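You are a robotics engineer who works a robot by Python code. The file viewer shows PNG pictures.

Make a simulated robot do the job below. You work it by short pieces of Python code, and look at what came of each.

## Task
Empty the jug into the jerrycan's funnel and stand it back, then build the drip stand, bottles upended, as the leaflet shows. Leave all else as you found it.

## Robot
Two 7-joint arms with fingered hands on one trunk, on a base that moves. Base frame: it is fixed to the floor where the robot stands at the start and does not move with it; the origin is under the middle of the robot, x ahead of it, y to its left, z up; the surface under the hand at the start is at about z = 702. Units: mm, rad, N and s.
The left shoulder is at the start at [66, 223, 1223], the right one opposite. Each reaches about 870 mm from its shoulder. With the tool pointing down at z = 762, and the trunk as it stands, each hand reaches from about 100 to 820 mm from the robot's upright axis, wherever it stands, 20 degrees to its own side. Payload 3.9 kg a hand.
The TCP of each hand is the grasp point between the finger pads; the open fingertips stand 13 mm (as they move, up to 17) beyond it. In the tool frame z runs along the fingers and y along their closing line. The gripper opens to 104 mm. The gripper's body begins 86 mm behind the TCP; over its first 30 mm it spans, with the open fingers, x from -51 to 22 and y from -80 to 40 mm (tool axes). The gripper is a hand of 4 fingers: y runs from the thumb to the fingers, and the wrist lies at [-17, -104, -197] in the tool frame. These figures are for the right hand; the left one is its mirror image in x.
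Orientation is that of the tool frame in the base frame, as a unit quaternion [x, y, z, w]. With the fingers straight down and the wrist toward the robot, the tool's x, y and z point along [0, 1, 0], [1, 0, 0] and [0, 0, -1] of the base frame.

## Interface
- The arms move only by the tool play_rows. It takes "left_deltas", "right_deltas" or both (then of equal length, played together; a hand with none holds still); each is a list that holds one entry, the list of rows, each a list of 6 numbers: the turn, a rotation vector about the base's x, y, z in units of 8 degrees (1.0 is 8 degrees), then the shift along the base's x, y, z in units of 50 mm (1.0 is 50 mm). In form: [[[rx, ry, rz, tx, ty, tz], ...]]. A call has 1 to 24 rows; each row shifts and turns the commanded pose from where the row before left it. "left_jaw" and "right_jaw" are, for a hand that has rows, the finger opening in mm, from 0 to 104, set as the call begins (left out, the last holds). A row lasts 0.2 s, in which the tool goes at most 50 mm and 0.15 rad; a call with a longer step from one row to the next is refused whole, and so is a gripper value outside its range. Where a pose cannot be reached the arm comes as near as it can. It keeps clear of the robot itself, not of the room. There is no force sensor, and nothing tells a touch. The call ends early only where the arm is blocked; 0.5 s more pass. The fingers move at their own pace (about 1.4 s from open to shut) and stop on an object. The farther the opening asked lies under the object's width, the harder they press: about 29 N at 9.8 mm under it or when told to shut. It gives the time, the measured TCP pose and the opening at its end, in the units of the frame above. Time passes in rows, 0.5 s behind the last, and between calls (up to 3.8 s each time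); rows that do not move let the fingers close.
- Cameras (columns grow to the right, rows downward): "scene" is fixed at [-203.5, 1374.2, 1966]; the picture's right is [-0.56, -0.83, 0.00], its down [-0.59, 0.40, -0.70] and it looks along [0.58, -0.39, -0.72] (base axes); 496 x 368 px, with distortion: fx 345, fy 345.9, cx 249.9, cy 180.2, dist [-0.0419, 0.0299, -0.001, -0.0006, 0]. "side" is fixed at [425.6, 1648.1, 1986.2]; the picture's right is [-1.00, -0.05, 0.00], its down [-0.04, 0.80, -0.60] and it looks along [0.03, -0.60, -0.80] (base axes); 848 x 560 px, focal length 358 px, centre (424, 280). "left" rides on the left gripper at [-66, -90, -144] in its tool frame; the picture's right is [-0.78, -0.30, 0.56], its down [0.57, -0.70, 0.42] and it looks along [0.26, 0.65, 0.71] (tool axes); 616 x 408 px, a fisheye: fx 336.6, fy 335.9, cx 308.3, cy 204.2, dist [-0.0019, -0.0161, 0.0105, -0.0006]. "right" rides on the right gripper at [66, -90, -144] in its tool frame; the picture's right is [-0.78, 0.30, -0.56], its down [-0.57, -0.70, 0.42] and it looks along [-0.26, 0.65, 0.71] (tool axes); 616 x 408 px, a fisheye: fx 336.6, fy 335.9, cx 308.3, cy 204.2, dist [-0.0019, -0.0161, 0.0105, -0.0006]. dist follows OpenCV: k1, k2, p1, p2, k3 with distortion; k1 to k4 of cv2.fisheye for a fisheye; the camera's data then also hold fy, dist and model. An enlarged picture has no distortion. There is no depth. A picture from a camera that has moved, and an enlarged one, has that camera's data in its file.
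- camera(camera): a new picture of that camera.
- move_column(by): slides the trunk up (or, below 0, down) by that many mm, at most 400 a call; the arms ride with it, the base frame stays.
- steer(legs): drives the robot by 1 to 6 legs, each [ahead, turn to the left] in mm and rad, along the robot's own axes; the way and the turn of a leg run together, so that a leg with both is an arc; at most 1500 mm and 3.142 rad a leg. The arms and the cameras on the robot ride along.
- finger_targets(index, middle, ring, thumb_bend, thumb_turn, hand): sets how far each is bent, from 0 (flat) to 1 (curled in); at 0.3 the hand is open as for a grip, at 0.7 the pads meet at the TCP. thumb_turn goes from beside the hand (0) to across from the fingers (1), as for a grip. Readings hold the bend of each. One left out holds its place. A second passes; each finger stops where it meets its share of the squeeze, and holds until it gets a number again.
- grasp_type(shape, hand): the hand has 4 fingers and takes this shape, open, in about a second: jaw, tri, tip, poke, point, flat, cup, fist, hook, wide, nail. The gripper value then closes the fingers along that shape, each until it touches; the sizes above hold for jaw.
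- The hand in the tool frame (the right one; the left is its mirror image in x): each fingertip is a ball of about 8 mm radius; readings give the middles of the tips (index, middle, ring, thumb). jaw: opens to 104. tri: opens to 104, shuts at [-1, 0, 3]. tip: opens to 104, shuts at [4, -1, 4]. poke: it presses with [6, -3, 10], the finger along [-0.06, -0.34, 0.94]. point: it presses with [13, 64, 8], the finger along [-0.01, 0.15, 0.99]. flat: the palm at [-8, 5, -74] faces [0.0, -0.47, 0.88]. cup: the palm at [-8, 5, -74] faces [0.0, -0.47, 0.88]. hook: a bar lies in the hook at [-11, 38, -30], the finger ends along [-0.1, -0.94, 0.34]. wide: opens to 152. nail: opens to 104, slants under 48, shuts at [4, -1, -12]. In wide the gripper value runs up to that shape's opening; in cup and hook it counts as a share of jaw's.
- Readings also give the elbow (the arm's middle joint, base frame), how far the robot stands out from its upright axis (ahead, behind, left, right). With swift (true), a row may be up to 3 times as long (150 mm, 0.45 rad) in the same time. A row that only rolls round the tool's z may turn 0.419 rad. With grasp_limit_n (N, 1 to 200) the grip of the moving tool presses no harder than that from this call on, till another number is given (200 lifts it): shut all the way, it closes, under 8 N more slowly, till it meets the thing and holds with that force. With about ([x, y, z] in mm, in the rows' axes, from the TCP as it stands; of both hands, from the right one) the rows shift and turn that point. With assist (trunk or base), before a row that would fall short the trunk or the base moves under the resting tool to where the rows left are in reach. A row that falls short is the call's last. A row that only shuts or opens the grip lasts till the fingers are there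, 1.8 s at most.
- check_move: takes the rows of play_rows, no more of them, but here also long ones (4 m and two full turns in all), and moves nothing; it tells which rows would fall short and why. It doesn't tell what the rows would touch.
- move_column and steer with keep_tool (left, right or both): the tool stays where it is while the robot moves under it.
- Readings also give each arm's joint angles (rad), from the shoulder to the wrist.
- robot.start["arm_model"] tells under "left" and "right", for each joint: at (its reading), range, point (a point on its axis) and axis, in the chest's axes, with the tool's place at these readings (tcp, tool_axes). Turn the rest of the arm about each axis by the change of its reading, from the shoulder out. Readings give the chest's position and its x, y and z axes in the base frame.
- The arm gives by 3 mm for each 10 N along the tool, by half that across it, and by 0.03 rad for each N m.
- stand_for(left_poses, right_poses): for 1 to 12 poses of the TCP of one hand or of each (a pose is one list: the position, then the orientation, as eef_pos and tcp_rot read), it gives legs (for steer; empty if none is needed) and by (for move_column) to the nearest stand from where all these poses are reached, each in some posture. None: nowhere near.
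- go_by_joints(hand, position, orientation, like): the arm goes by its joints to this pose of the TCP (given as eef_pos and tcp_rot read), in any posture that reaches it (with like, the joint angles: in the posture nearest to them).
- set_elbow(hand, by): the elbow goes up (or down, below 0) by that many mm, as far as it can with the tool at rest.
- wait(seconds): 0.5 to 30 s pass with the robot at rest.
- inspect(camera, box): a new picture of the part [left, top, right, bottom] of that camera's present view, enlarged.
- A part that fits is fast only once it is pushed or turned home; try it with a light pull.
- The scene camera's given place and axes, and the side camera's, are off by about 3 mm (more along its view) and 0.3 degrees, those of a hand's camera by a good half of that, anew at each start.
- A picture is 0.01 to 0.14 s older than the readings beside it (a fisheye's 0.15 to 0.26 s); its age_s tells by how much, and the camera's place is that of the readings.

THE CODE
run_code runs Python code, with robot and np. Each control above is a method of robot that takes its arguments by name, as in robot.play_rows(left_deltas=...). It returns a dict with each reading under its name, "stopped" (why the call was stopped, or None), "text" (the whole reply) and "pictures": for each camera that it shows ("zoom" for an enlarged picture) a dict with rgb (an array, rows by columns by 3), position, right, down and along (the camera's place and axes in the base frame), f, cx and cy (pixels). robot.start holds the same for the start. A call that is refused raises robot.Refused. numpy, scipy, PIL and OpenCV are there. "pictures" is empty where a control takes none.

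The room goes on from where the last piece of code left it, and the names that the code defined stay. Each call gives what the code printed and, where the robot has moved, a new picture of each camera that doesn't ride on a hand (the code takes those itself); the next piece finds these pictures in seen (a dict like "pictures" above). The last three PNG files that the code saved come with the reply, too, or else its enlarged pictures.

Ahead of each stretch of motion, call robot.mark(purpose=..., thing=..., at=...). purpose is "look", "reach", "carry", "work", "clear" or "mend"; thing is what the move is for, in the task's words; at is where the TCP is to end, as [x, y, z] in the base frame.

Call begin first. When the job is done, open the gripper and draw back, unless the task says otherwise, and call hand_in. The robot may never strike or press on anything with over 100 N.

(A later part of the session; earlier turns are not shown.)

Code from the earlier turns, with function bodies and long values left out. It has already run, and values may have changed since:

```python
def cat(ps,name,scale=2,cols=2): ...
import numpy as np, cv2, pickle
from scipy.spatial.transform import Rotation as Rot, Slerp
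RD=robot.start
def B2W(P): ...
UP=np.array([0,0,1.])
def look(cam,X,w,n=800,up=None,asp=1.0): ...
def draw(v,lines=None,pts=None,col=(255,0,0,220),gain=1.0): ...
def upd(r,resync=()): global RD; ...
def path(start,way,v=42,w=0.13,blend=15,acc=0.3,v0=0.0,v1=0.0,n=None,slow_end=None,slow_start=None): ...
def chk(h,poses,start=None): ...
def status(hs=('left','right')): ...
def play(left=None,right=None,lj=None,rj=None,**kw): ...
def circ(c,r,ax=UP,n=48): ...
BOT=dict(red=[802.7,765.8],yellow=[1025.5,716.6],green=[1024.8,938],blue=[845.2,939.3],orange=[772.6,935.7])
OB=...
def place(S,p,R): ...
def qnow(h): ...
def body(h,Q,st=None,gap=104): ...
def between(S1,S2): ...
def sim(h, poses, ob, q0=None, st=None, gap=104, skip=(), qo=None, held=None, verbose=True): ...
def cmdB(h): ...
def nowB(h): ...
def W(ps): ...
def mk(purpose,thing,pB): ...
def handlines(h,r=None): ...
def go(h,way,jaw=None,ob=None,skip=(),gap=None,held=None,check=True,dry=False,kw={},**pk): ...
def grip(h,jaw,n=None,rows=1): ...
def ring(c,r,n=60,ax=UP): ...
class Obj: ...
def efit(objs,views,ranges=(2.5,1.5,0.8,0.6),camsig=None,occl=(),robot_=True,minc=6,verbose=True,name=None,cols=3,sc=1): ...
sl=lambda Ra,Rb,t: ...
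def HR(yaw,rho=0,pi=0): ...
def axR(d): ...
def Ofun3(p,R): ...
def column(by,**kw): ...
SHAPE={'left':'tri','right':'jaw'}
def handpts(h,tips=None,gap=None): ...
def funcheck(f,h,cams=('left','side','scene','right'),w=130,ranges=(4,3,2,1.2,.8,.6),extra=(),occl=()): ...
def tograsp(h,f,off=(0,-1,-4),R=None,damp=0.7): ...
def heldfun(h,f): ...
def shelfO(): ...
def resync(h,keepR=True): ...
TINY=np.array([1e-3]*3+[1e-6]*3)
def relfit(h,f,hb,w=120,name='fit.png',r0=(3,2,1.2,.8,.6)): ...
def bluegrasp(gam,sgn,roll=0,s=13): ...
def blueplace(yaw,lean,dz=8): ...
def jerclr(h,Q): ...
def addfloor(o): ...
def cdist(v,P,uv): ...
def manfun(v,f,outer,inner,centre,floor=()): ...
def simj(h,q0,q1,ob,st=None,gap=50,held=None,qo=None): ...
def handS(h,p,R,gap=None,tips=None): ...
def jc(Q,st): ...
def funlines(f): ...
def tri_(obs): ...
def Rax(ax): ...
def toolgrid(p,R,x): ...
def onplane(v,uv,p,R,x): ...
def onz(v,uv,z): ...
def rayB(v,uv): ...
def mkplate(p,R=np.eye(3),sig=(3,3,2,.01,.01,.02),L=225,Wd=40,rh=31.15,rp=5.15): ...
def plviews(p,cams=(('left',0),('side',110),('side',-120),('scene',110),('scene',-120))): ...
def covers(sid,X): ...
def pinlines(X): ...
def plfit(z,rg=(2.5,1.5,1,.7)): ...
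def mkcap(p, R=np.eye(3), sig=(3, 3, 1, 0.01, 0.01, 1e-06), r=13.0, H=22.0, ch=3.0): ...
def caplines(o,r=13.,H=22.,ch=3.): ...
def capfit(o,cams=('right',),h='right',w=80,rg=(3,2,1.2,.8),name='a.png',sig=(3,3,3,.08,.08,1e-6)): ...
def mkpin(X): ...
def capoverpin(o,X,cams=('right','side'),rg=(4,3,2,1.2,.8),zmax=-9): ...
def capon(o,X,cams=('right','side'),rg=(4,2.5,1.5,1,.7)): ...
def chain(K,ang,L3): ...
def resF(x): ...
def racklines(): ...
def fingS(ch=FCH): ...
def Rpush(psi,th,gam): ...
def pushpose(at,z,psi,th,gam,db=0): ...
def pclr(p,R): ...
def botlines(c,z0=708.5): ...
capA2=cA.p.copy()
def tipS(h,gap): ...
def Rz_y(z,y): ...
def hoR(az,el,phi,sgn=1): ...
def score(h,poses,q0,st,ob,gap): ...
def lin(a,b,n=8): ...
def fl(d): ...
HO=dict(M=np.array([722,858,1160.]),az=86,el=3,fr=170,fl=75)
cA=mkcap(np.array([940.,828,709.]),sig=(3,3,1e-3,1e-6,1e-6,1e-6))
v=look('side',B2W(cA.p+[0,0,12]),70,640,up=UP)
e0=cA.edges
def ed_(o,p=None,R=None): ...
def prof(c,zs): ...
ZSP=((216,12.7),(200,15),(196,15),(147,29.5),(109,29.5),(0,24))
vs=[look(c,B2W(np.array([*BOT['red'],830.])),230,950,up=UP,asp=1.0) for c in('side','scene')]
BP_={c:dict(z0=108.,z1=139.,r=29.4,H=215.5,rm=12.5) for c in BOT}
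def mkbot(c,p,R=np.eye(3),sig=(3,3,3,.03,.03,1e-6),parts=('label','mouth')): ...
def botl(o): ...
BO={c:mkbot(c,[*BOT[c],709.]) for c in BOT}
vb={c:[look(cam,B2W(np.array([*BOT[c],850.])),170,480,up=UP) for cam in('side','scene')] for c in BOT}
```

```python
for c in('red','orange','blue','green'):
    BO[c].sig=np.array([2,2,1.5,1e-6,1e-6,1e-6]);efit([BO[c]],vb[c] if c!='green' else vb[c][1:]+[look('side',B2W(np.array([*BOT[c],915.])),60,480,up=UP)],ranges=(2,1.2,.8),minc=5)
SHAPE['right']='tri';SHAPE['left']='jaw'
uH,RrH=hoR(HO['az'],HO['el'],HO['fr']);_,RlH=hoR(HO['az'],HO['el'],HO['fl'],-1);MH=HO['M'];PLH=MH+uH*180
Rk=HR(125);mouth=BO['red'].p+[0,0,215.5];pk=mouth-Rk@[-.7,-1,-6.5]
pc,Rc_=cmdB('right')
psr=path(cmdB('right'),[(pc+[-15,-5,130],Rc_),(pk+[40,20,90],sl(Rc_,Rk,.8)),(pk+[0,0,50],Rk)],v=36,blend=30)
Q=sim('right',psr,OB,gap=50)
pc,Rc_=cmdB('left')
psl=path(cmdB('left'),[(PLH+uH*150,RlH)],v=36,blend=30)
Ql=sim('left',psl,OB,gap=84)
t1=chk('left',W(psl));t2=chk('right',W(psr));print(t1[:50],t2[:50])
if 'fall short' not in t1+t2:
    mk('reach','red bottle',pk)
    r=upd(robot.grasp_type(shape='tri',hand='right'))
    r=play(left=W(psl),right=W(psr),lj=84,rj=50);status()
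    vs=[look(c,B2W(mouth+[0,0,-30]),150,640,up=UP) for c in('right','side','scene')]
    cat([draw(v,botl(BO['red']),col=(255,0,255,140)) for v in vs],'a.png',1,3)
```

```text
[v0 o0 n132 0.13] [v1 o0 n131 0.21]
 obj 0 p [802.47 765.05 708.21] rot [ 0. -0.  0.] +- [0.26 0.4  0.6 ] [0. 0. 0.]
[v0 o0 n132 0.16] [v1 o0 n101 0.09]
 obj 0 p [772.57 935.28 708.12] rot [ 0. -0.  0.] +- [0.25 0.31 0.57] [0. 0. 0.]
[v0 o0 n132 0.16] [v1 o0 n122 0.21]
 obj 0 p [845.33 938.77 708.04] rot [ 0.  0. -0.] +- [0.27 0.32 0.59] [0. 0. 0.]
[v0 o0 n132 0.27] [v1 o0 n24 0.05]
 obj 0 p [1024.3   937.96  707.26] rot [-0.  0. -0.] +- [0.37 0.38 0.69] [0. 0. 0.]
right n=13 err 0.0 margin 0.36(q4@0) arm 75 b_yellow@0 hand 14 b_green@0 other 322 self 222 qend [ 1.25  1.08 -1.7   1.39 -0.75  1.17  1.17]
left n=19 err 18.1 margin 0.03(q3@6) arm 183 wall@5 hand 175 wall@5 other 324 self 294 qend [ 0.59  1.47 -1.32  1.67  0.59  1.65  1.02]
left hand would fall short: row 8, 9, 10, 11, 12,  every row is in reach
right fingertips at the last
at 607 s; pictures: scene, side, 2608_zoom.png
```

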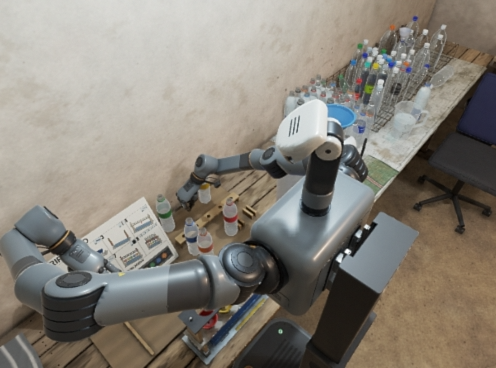

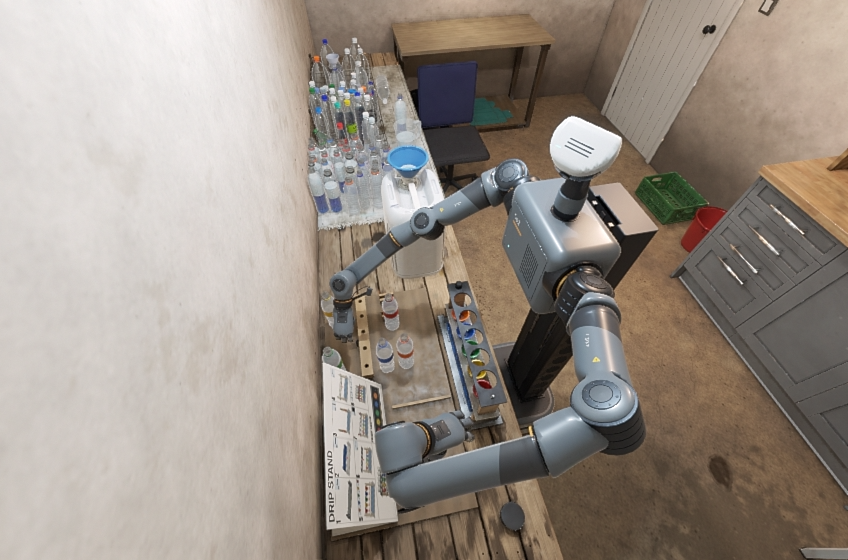

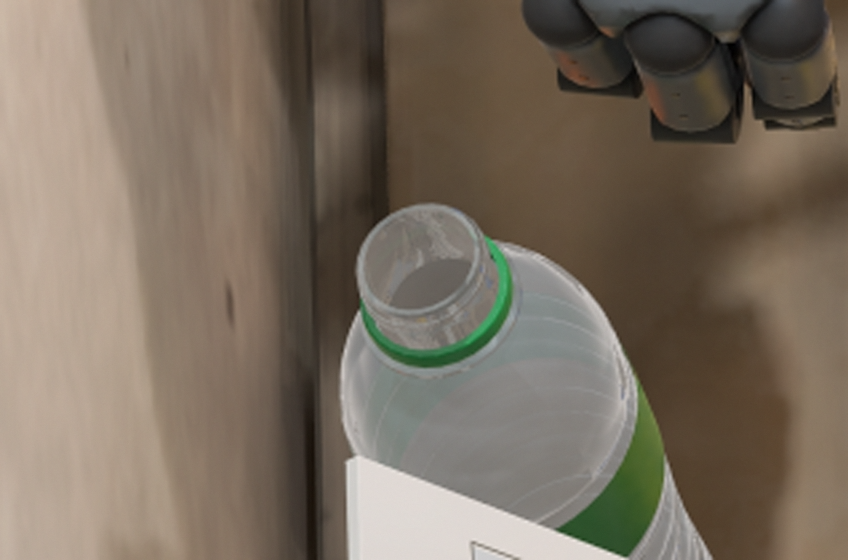

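```python
pc,Rc_=cmdB('left');PWAIT=PLH+uH*100
psl=path(cmdB('left'),[((720,1200,1125),sl(Rc_,RlH,.25)),((725,1150,1150),sl(Rc_,RlH,.6)),(PWAIT,RlH)],v=36,blend=40)
Ql=sim('left',psl,OB,gap=84);t1=chk('left',W(psl));print(t1[:200])
if 'fall short' not in t1+t2:
    mk('reach','red bottle',pk)
    r=play(left=W(psl),right=W(psr),lj=84,rj=20)
    r=upd(robot.grasp_type(shape='tri',hand='right'));status()
    vs=[look(c,B2W(mouth+[0,0,-30]),150,640,up=UP) for c in('right','side','scene')]
    cat([draw(v,botl(BO['red']),col=(255,0,255,140)) for v in vs],'a.png',1,3)
```

```text
left n=19 err 0.0 margin 0.21(q6@2) arm 195 wall@6 hand 187 wall@6 other 324 self 263 qend [ 1.28  1.43 -2.16  1.81  0.79  1.71  0.74]
every row is in reach
left fingertips at the last pose, as now bent (base frame): [[450.0, 1277.0, 1233.0], [472.0, 1280.0, 1228.0], [494.0, 1287.0, 1221.0], [430.0, 1282.0, 1117.0]]
left B [ 741.13 1138.1  1174.9 ] err [-0.38  1.16  0.25] [ 0.26  0.04 -0.23] gap 84.8 q [ 1.19  1.45 -2.05  1.81  0.76  1.68  0.77] elb [ 513.61 1404.81 1336.5 ]
right B [799.85 764.32 966.7 ] err [-1.48 -1.15 -0.51] [ 0.18 -0.32 -0.18] gap 95.9 q [ 1.23  1.09 -1.68  1.4  -0.76  1.17  1.17] elb [ 614.26  509.55 1305.8 ]
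t 613.9 chest [ 306.73  921.22 1312.1 ] base [76.5, 966.9, 0.261]
at 618 s; pictures: scene, side, a.png
```

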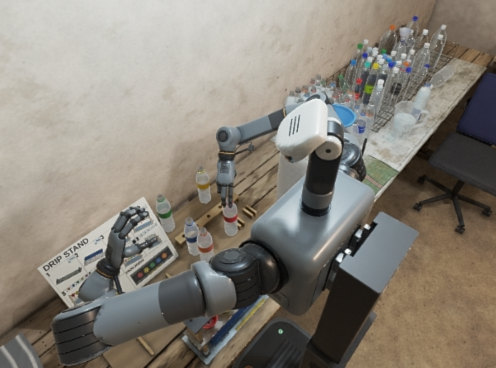

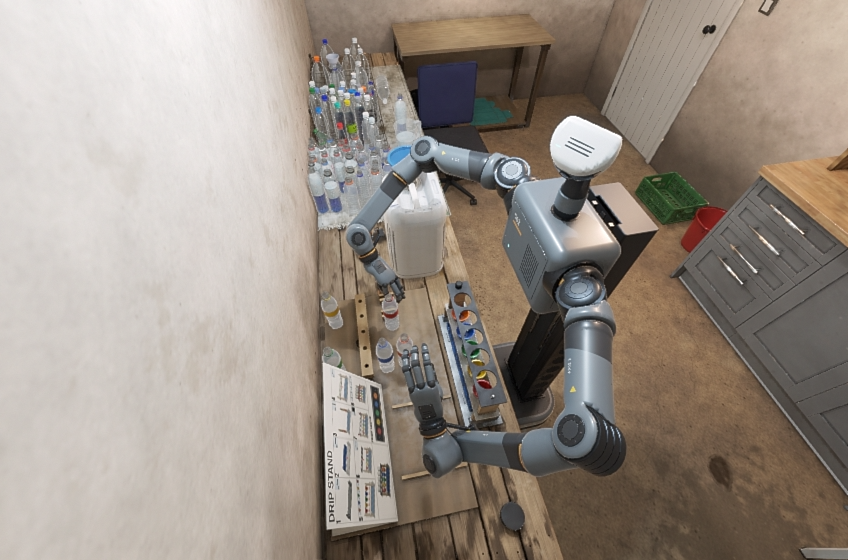

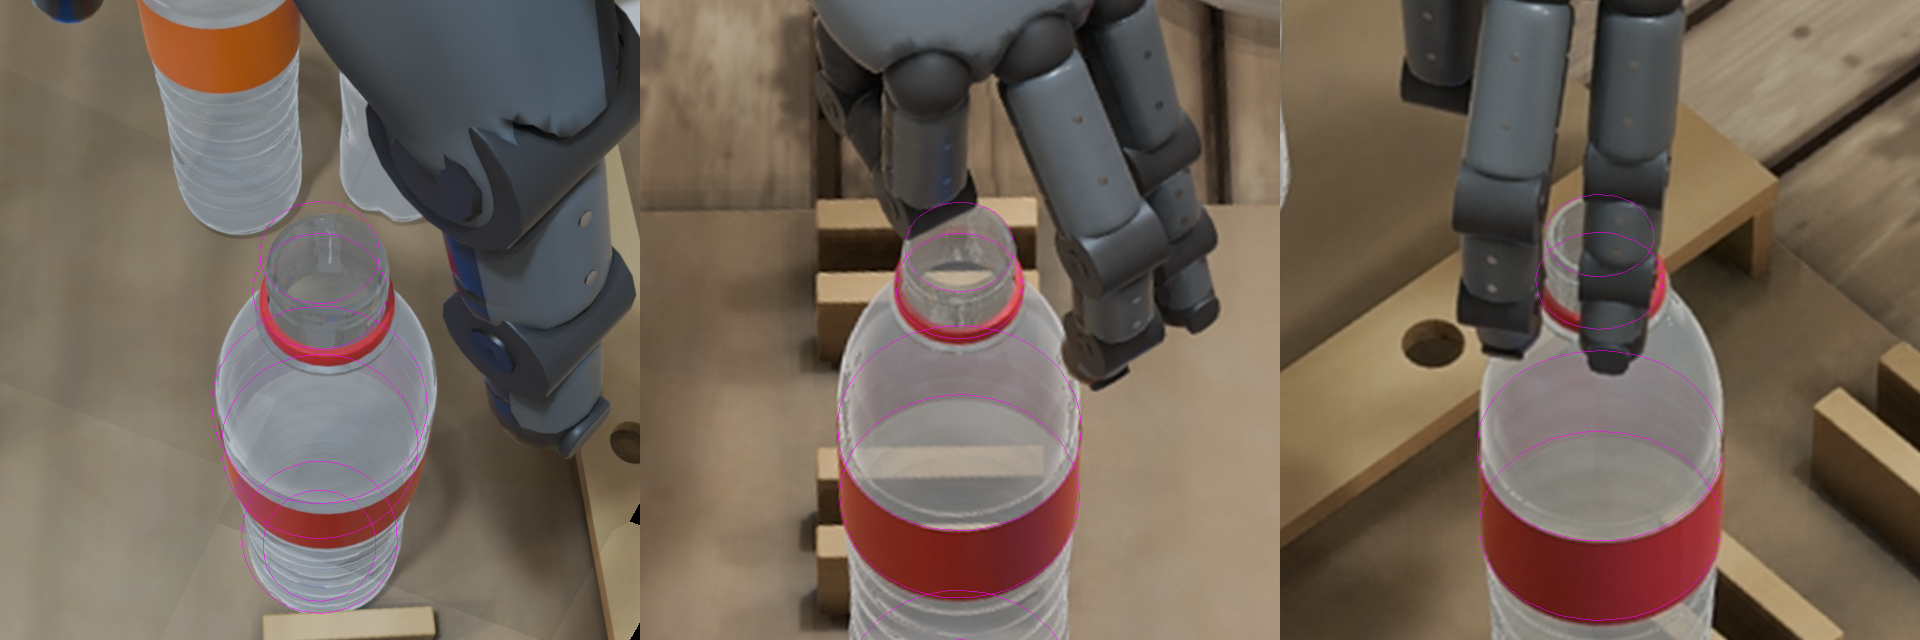

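```python
def neckgo(c,Rk,dz=0):
    o=mkbot(c,BO[c].p.copy(),sig=(4,4,1.,1e-6,1e-6,1e-6));v=look('right',B2W(o.p+[0,0,185]),150,800,up=UP)
    efit([o],[v],ranges=(4,3,2,1.2,.8),camsig=TINY,minc=4,name='fit.png',cols=1)
    d=o.p-BO[c].p;print('offset',d)
    pc,Rc_=cmdB('right');pn,Rn=nowB('right')
    pk=BO[c].p+d*[.8,.8,0]+[0,0,215.5+dz]-Rk@[-.7,-1,-6.5]+(pc-pn)*.6
    assert np.linalg.norm(d)<6
    r=go('right',[(pk+[0,0,22],Rk),(pk,Rk)],jaw=46,v=9,blend=5)
    o.sig=np.array([3,3,2,1e-6,1e-6,1e-6]);v=look('right',B2W(o.p+[0,0,190]),130,800,up=UP)
    efit([o],[v],ranges=(3,2,1.2,.8),camsig=TINY,minc=4)
    pn,Rn=nowB('right');print('mouth in tool',Rn.T@(o.p+[0,0,215.5]-pn),RD['right_fingertips'])
    cat([draw(v,botl(o)+handlines('right'),col=(255,0,255,140)),draw(look('side',B2W(o.p+[0,0,205]),110,800,up=UP),handlines('right'))],'a.png',1,2);return o
bo=neckgo('red',Rk)
```

```text
[v0 o0 n132 0.07]
 obj 0 p [803.9  762.46 707.77] rot [-0.  0.  0.] +- [0.06 0.12 0.32] [0. 0. 0.]
offset [ 1.42 -2.6  -0.44]
[v0 o0 n120 0.08]
 obj 0 p [804.07 761.89 707.43] rot [-0.  0.  0.] +- [0.06 0.14 0.32] [0. 0. 0.]
mouth in tool [ 2.04 -2.07 -5.95] [[10.2, 31.3, 3.1], [-12.2, 30.2, 3.5], [-29.9, -7.2, -53.9], [-0.1, -30.6, 2.5]]
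at 626 s; pictures: scene, side, fit.png, a.png
```

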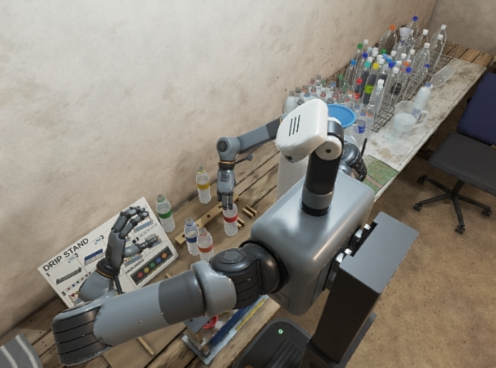

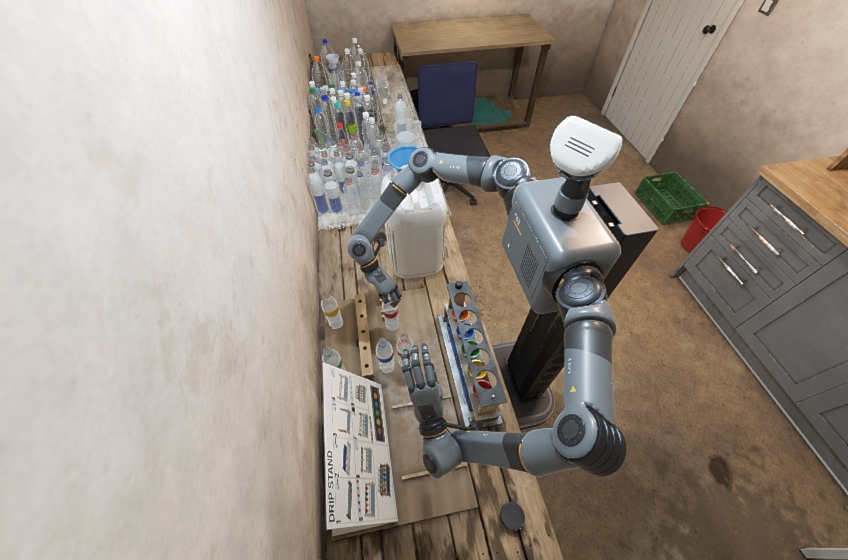

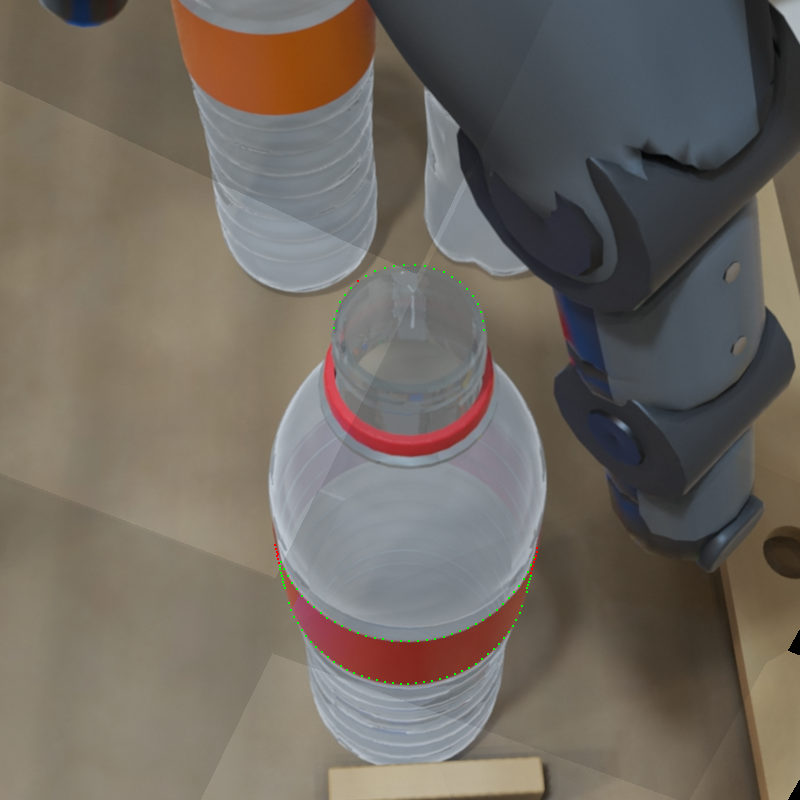

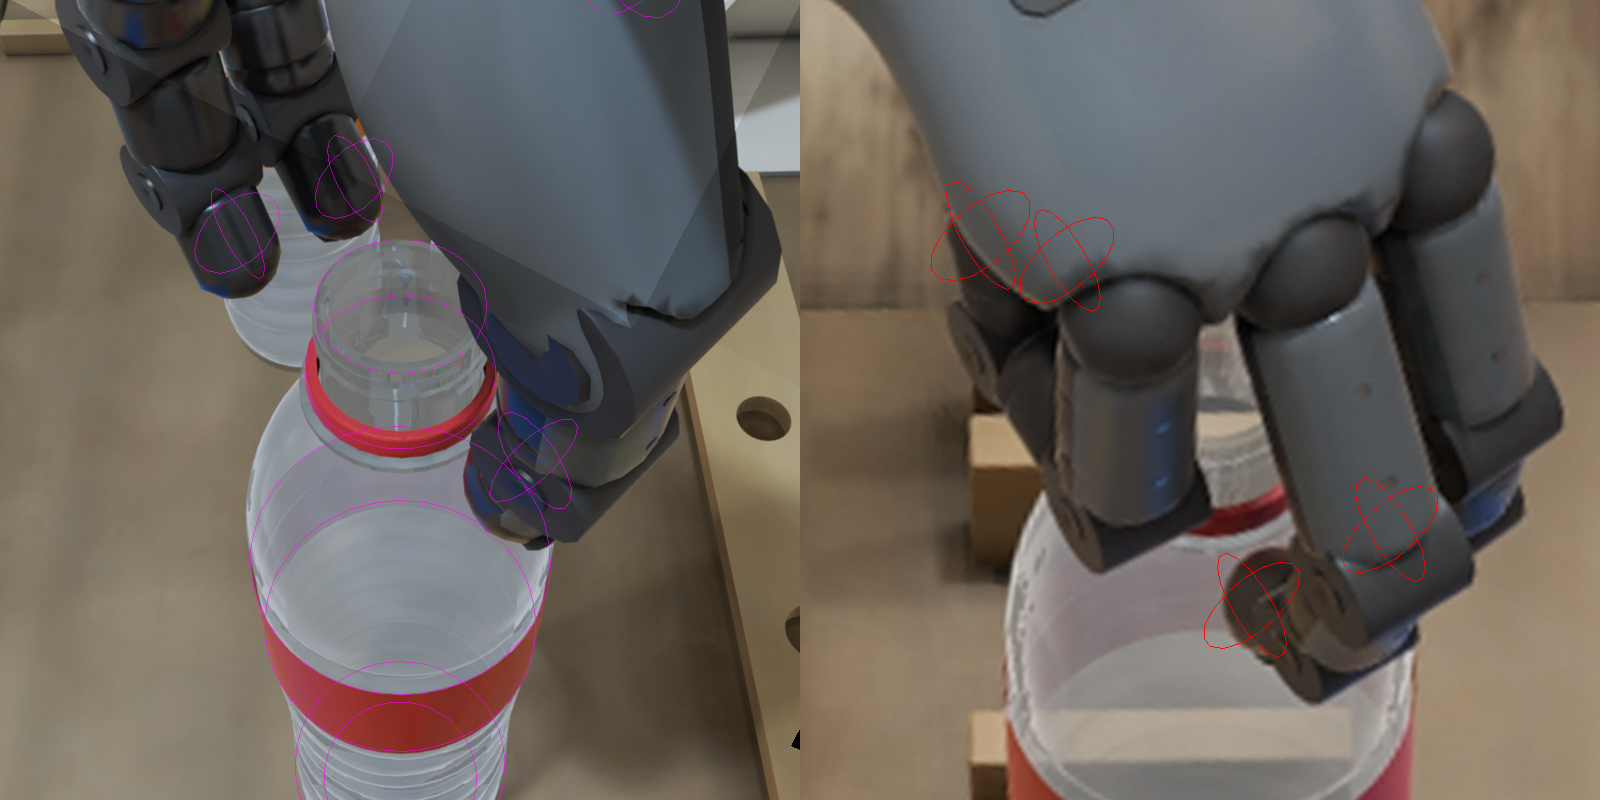

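```python
def botfit(o,cams,h=None,rg=(4,3,2,1.2,.8),sig=(3,3,3,.04,.04,.04),w=250,name='fit.png',zc=120):
    o.sig=np.array(sig,float);vs=[look(c,B2W(o.p+o.R[:,2]*zc),w,640,up=UP) for c in cams]
    efit([o],vs,ranges=rg,minc=5)
    cat([draw(v,botl(o),col=(255,0,255,130)) for v in vs],name,min(1,1900/640/len(vs)),len(vs))
    for h_ in ([h] if h else []):
        pn,Rn=nowB(h_);print(h_,'mouth in tool',(Rn.T@(o.p+o.R[:,2]*215.5-pn)).round(1),'foot',(Rn.T@(o.p-pn)).round(1),'axis in tool',(Rn.T@o.R[:,2]).round(3))
    return vs
def rel(h,o): pn,Rn=nowB(h);return (Rn.T@(o.p-pn),Rn.T@o.R)
def setrel(h,o,rl): pn,Rn=nowB(h);o.p=pn+Rn@rl[0];o.R=Rn@rl[1]
r=grip('right',0,12);rl=rel('right',bo);pc,Rc_=cmdB('right')
OB.pop('b_red')
mk('carry','red bottle',pc+[0,0,35])
ps=[cmdB('right')]*2+path(cmdB('right'),[(pc+[0,0,35],Rc_)],v=10)
r=play(right=W(ps));print(RD['right_finger_gap'],RD['right_fingertips'])
setrel('right',bo,rl);vs=botfit(bo,('right','side','scene'),'right',zc=150)
```

```text
right gap 16.9 tips [[7.5, 14.8, 3.6], [-11.5, 16.6, 4.4], [-29.8, -7.1, -54.7], [-0.1, -18.5, 2.9]] bend [0.64, 0.64, 0.96, 0.62, 1.0]
16.8 [[7.5, 14.8, 3.6], [-11.5, 16.6, 4.4], [-30.2, -5.1, -63.8], [-0.5, -18.1, 3.6]]
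[v0 o0 n109 0.21] [v1 o0 n108 0.17] [v2 o0 n108 0.15]
 obj 0 p [808.06 762.88 743.51] rot [ 0.07 -1.17  0.02] +- [0.47 0.56 0.47] [0.18 0.16 2.29]
right mouth in tool [-0.6  0.1 -6.1] foot [ -3.   -2.1 209.4] axis in tool [ 0.01  0.01 -1.  ]
at 630 s; pictures: scene, side, fit.png
```

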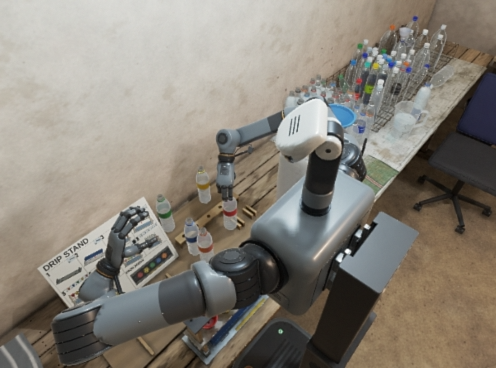

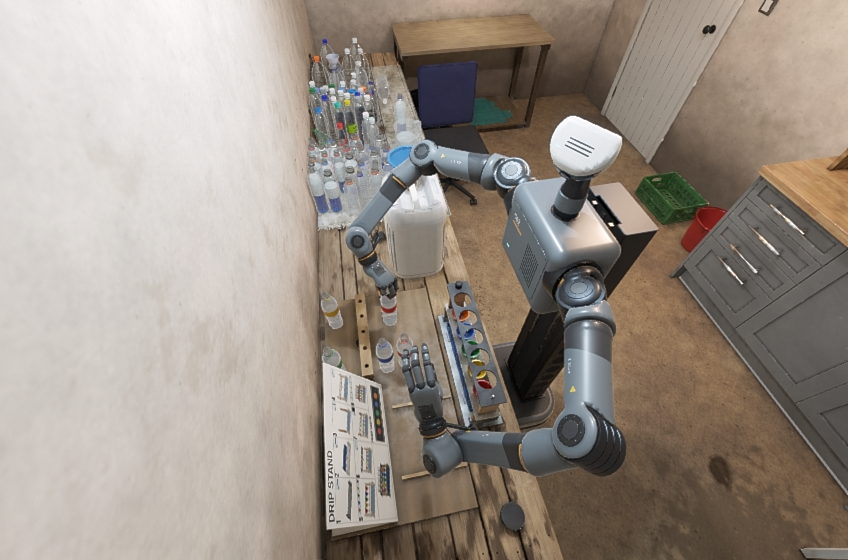

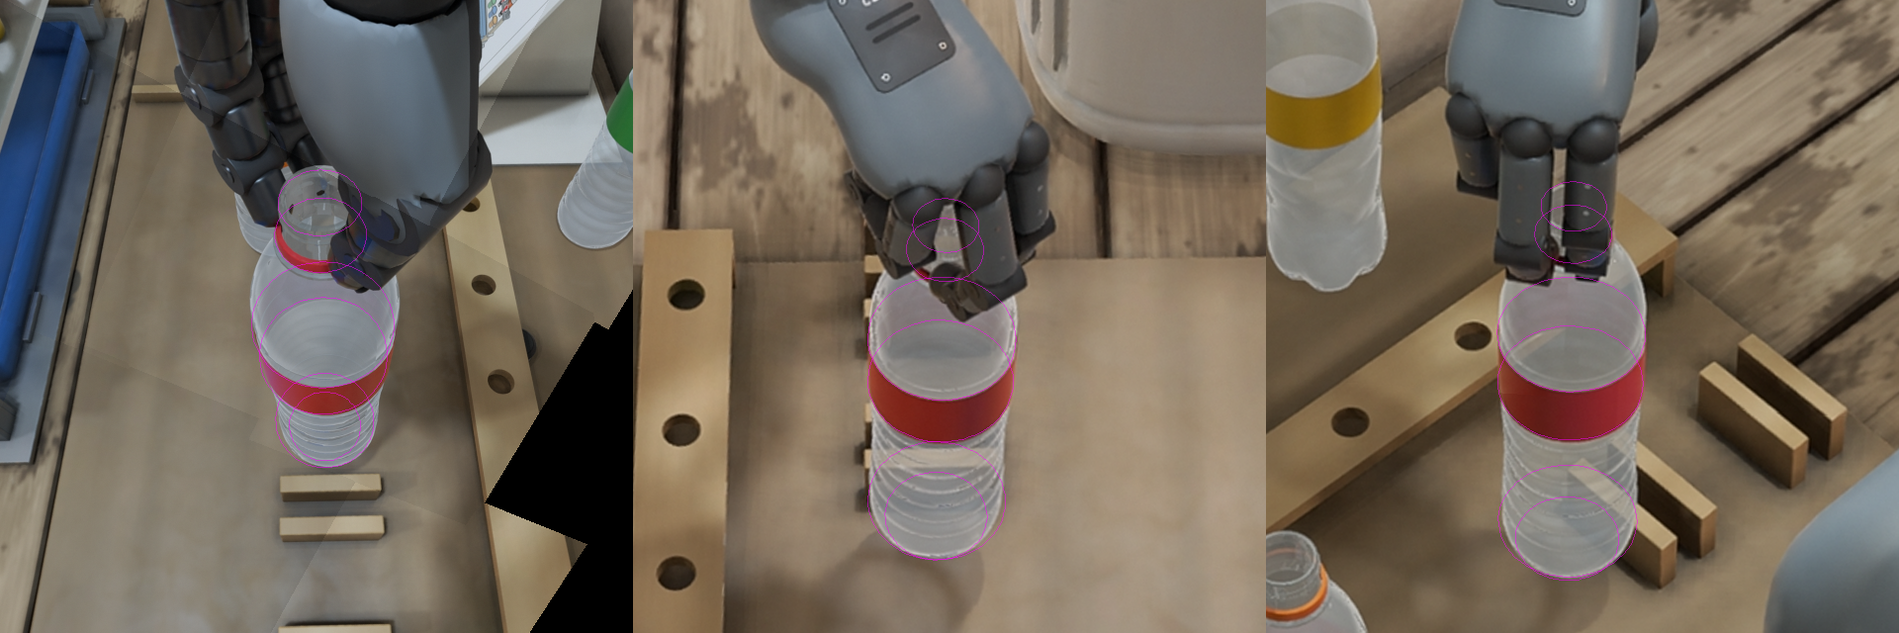

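```python
def heldbot(h,o):
    pc,Rc_=cmdB(h);S=np.array([np.r_[o.p+o.R[:,2]*z,r_] for z,r_ in((22,33),(45,31),(70,31),(95,31),(120,31),(145,31),(170,27),(195,17),(207,14))]);S[:,:3]=(S[:,:3]-pc)@Rc_;return S
def toHO(c,o,dry=False,lift=(0,0,120),mid=(760,810,1165)):
    pc,Rc_=cmdB('right');rl=rel('right',o)
    # turn the hand so that the bottle itself lies along uH
    ax=-(RrH@rl[1][:,2]);cr=np.cross(ax,uH);Rh=Rot.from_rotvec(cr/max(np.linalg.norm(cr),1e-9)*np.arccos(np.clip(ax@uH,-1,1))).as_matrix()@RrH
    ph=MH+uH*209.5-Rh@rl[0]
    w=[(pc+np.array(lift),sl(Rc_,Rh,.08)),(np.array(mid,float),sl(Rc_,Rh,.5)),(ph,Rh)]
    ps=path(cmdB('right'),w,v=32,w=.11,blend=40);Hb=heldbot('right',o)
    Q=sim('right',ps,OB,gap=20,held=Hb)
    Sl=body('left',qnow('left'),gap=84)[0][0];print('bottle-left',round(float(between(np.array([place(Hb,*x) for x in ps]),Sl).min())),'jer',jerclr('right',Q).min().round())
    t=chk('right',W(ps[:24]));print(len(ps),t[:40]);return ps,rl,('fall short' not in t)
ps,rl,ok=toHO('red',bo)
```

```text
right n=21 err 0.0 margin 0.52(q6@20) arm 60 jer@20 hand 88 jer@18 other 262 self 226 held 11 cleatL@0 qend [ 0.76  1.2  -1.22  1.73 -0.11  1.49 -0.34]
bottle-left 61 jer 60.0
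21 every row is in reach
right fingertips a
at 630 s; pictures: scene, side
```

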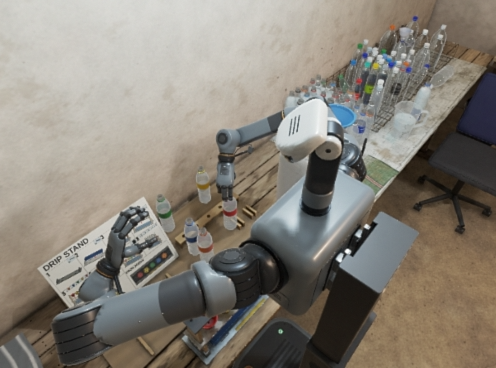

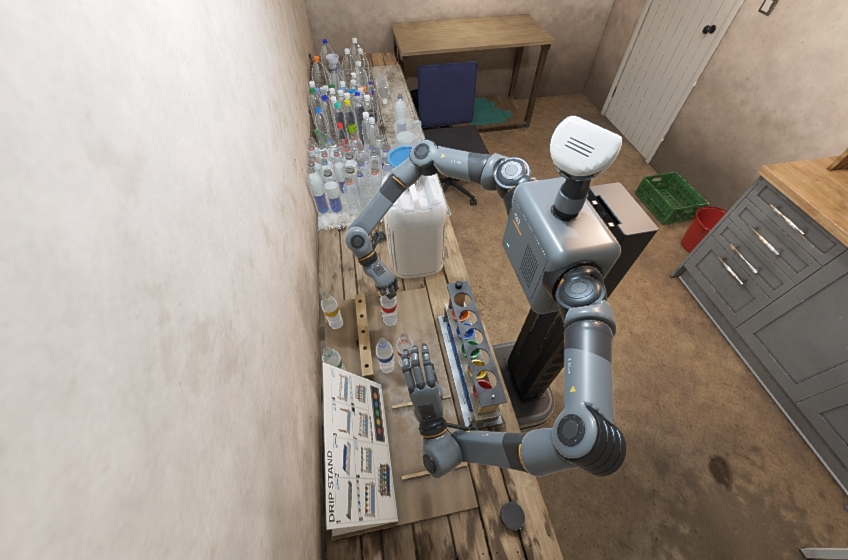

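```python
mk('carry','red bottle',ps[-1][0])
r=play(right=W(ps));status();print(RD['right_fingertips'],jerclr('right',qnow('right')))
setrel('right',bo,rl);vs=botfit(bo,('right','left','side','scene'),'right',rg=(7,5,3,2,1.2,.8),sig=(8,8,8,.06,.06,.06),zc=110)
print('axis',bo.R[:,2],'foot',bo.p)
```

```text
left B [ 742.14 1139.29 1175.  ] err [0.64 2.35 0.35] [ 0.26  0.04 -0.23] gap 84.8 q [ 1.22  1.45 -2.09  1.81  0.77  1.69  0.76] elb [ 515.7  1406.56 1338.1 ]
right B [ 721.25  858.13 1160.  ] err [-0.66  0.04  0.66] [ 0.12 -0.01 -0.08] gap 16.2 q [ 0.77  1.22 -1.24  1.74 -0.09  1.49 -0.35] elb [ 547.02  463.29 1252.2 ]
t 634.4 chest [ 306.83  921.2  1312.4 ] base [76.5, 966.9, 0.261]
[[7.5, 14.8, 3.6], [-11.3, 15.3, 4.3], [-30.8, -3.5, -63.7], [-0.5, -18.1, 3.6]] [61.55]
[v0 o0 n111 0.10] [v1 o0 n108 0.20] [v2 o0 n94 0.46] [v3 o0 n81 0.18]
 obj 0 p [ 740.48 1067.09 1152.87] rot [ 80.25 -38.19  31.2 ] +- [0.36 0.27 0.5 ] [0.34 3.42 0.16]
right mouth in tool [-2.3  2.8 -5.2] foot [ 15.2  -9.6 209.2] axis in tool [-0.08  0.06 -0.99]
axis [-0.1  -0.99  0.04] foot [ 740.48 1067.09 1152.87]
at 634 s; pictures: scene, side, fit.png
```

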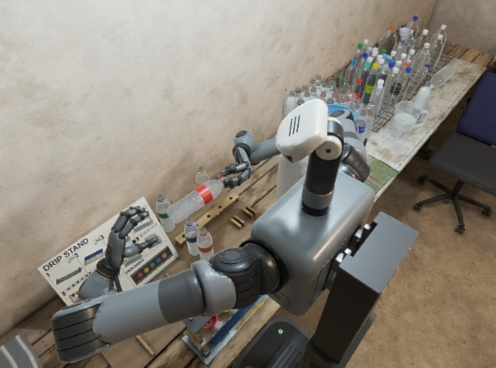

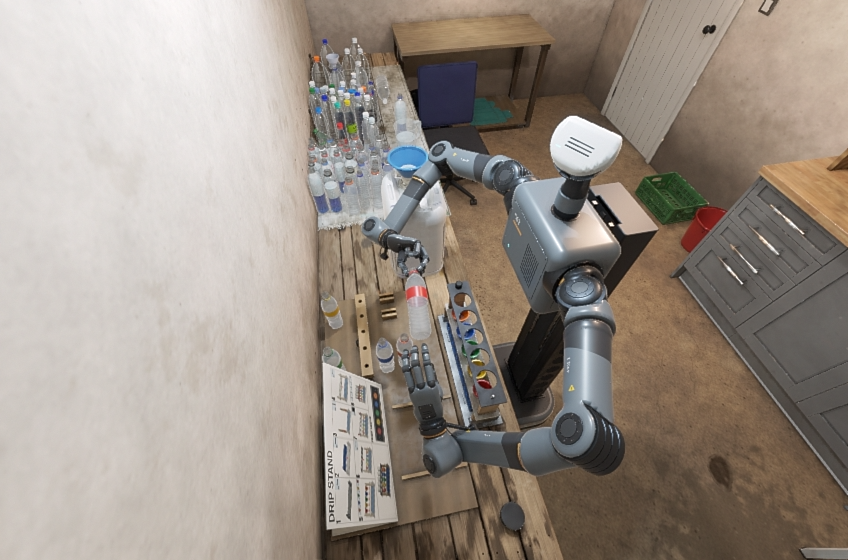

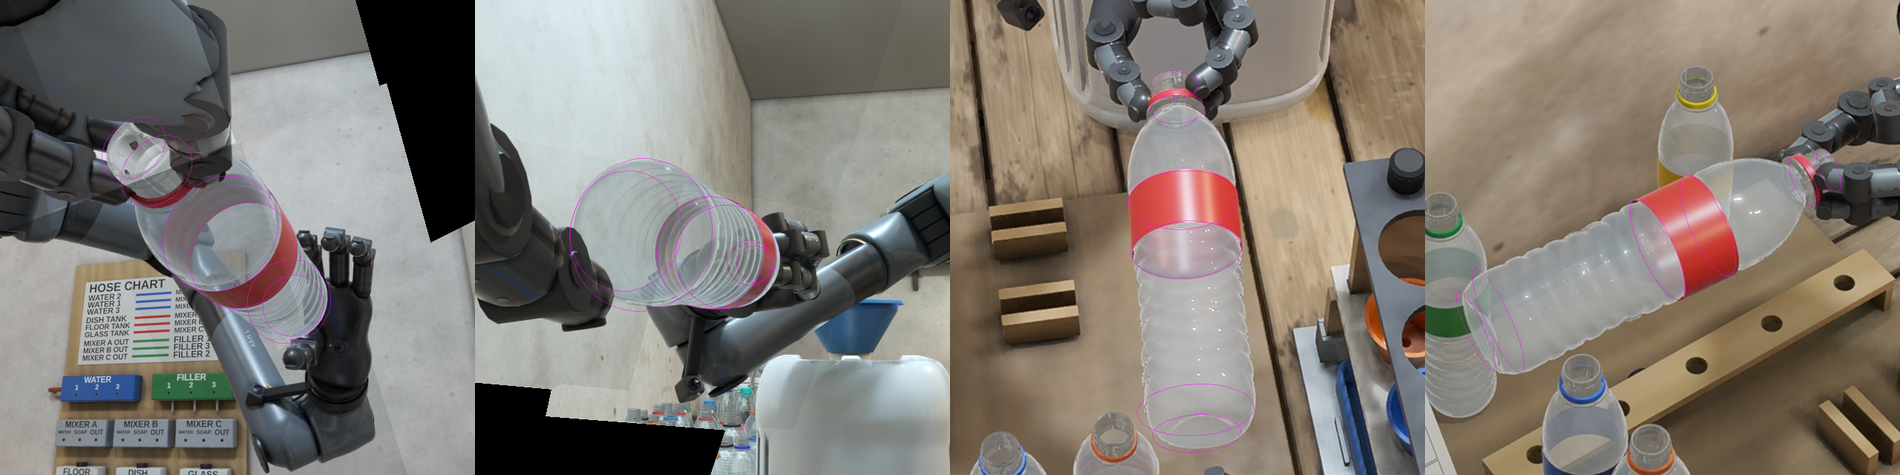

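```python
def addbody(o):
    e0=o.edges
    def ed(cam,p=None,R=None):
        E,D=e0(cam);cc=o.R.T@(cam-o.p);az=np.arctan2(cc[1],cc[0]);dd=np.hypot(cc[0],cc[1]);E=list(E);D=list(D)
        if dd>80 and abs(cc[2]-60)<2*dd:
            ha=np.arccos(29/dd)
            for t in(az+ha,az-ha):
                for z in np.r_[np.linspace(16,40,12),np.linspace(142,152,5)]: E.append([29.1*np.cos(t),29.1*np.sin(t),z]);D.append([0,0,1])
                for z in (198.5,199.5,200.5): E.append([14.8*np.cos(t),14.8*np.sin(t),z]);D.append([0,0,1])
        return np.array(E,float),np.array(D,float)
    o.edges=ed;return o
addbody(bo);bo.p=bo.p+[-2,0,0]
vs=botfit(bo,('side','scene','left','right'),'right',rg=(4,3,2,1.2,.8),sig=(4,4,4,.03,.03,.03),zc=105)
print('axis',bo.R[:,2],'foot',bo.p)
cat([draw(v,botl(bo),col=(255,0,255,130)) for v in vs[:3]],'fit.png',1,3)
```

```text
[v0 o0 n107 0.18] [v1 o0 n107 0.18] [v2 o0 n105 0.26] [v3 o0 n111 0.09]
 obj 0 p [ 739.15 1067.74 1152.69] rot [ 80.44 -37.78  31.56] +- [0.22 0.26 0.41] [0.21 1.71 0.11]
right mouth in tool [-2.3  2.2 -4.7] foot [ 15.6  -8.3 209.8] axis in tool [-0.08  0.05 -0.99]
axis [-0.09 -0.99  0.05] foot [ 739.15 1067.74 1152.69]
at 634 s; pictures: fit.png
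```

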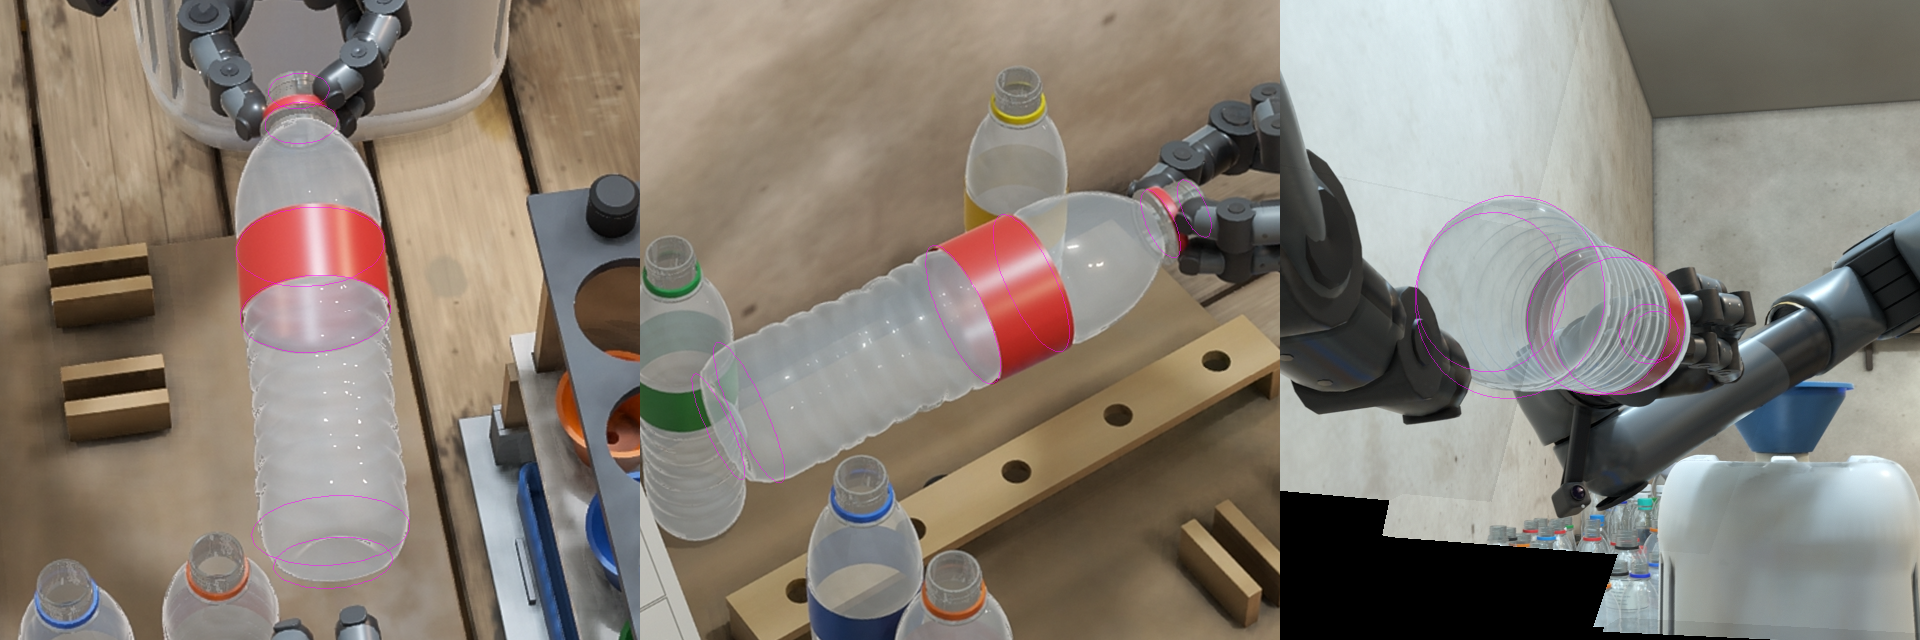

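```python
def takefoot(o,depth=28):
    ax=o.R[:,2];pc,Rc_=cmdB('left');pn,Rn=nowB('left');Rl2=Rz_y(ax,RlH[:,1])
    p2=o.p-Rl2@[0,-1,-depth]+(pc-pn)*.6
    mk('reach',o.c+' bottle',p2)
    r=go('left',[(p2-ax*55,Rl2),(p2,Rl2)],v=18,blend=10,kw=dict(grasp_limit_n=9))
    vs=botfit(o,('side','scene','left','right'),'left',rg=(3,2,1.2,.8),sig=(3,3,3,.02,.02,.02),zc=90,w=220);print(RD['left_fingertips'])
takefoot(bo)
```

```text
[v0 o0 n102 0.16] [v1 o0 n99 0.10] [v2 o0 n133 0.16] [v3 o0 n111 0.10]
 obj 0 p [ 738.86 1067.58 1151.89] rot [ 80.43 -37.69  31.49] +- [0.2  0.24 0.35] [0.15 1.14 0.08]
left mouth in tool [  0.5   0.2 186. ] foot [  1.2  -0.8 -29.5] axis in tool [-0.  0.  1.]
[[-10.7, 48.8, 3.5], [10.5, 50.7, 3.7], [33.5, 50.9, 0.7], [0.4, -50.5, 2.7]]
at 637 s; pictures: scene, side, fit.png
```

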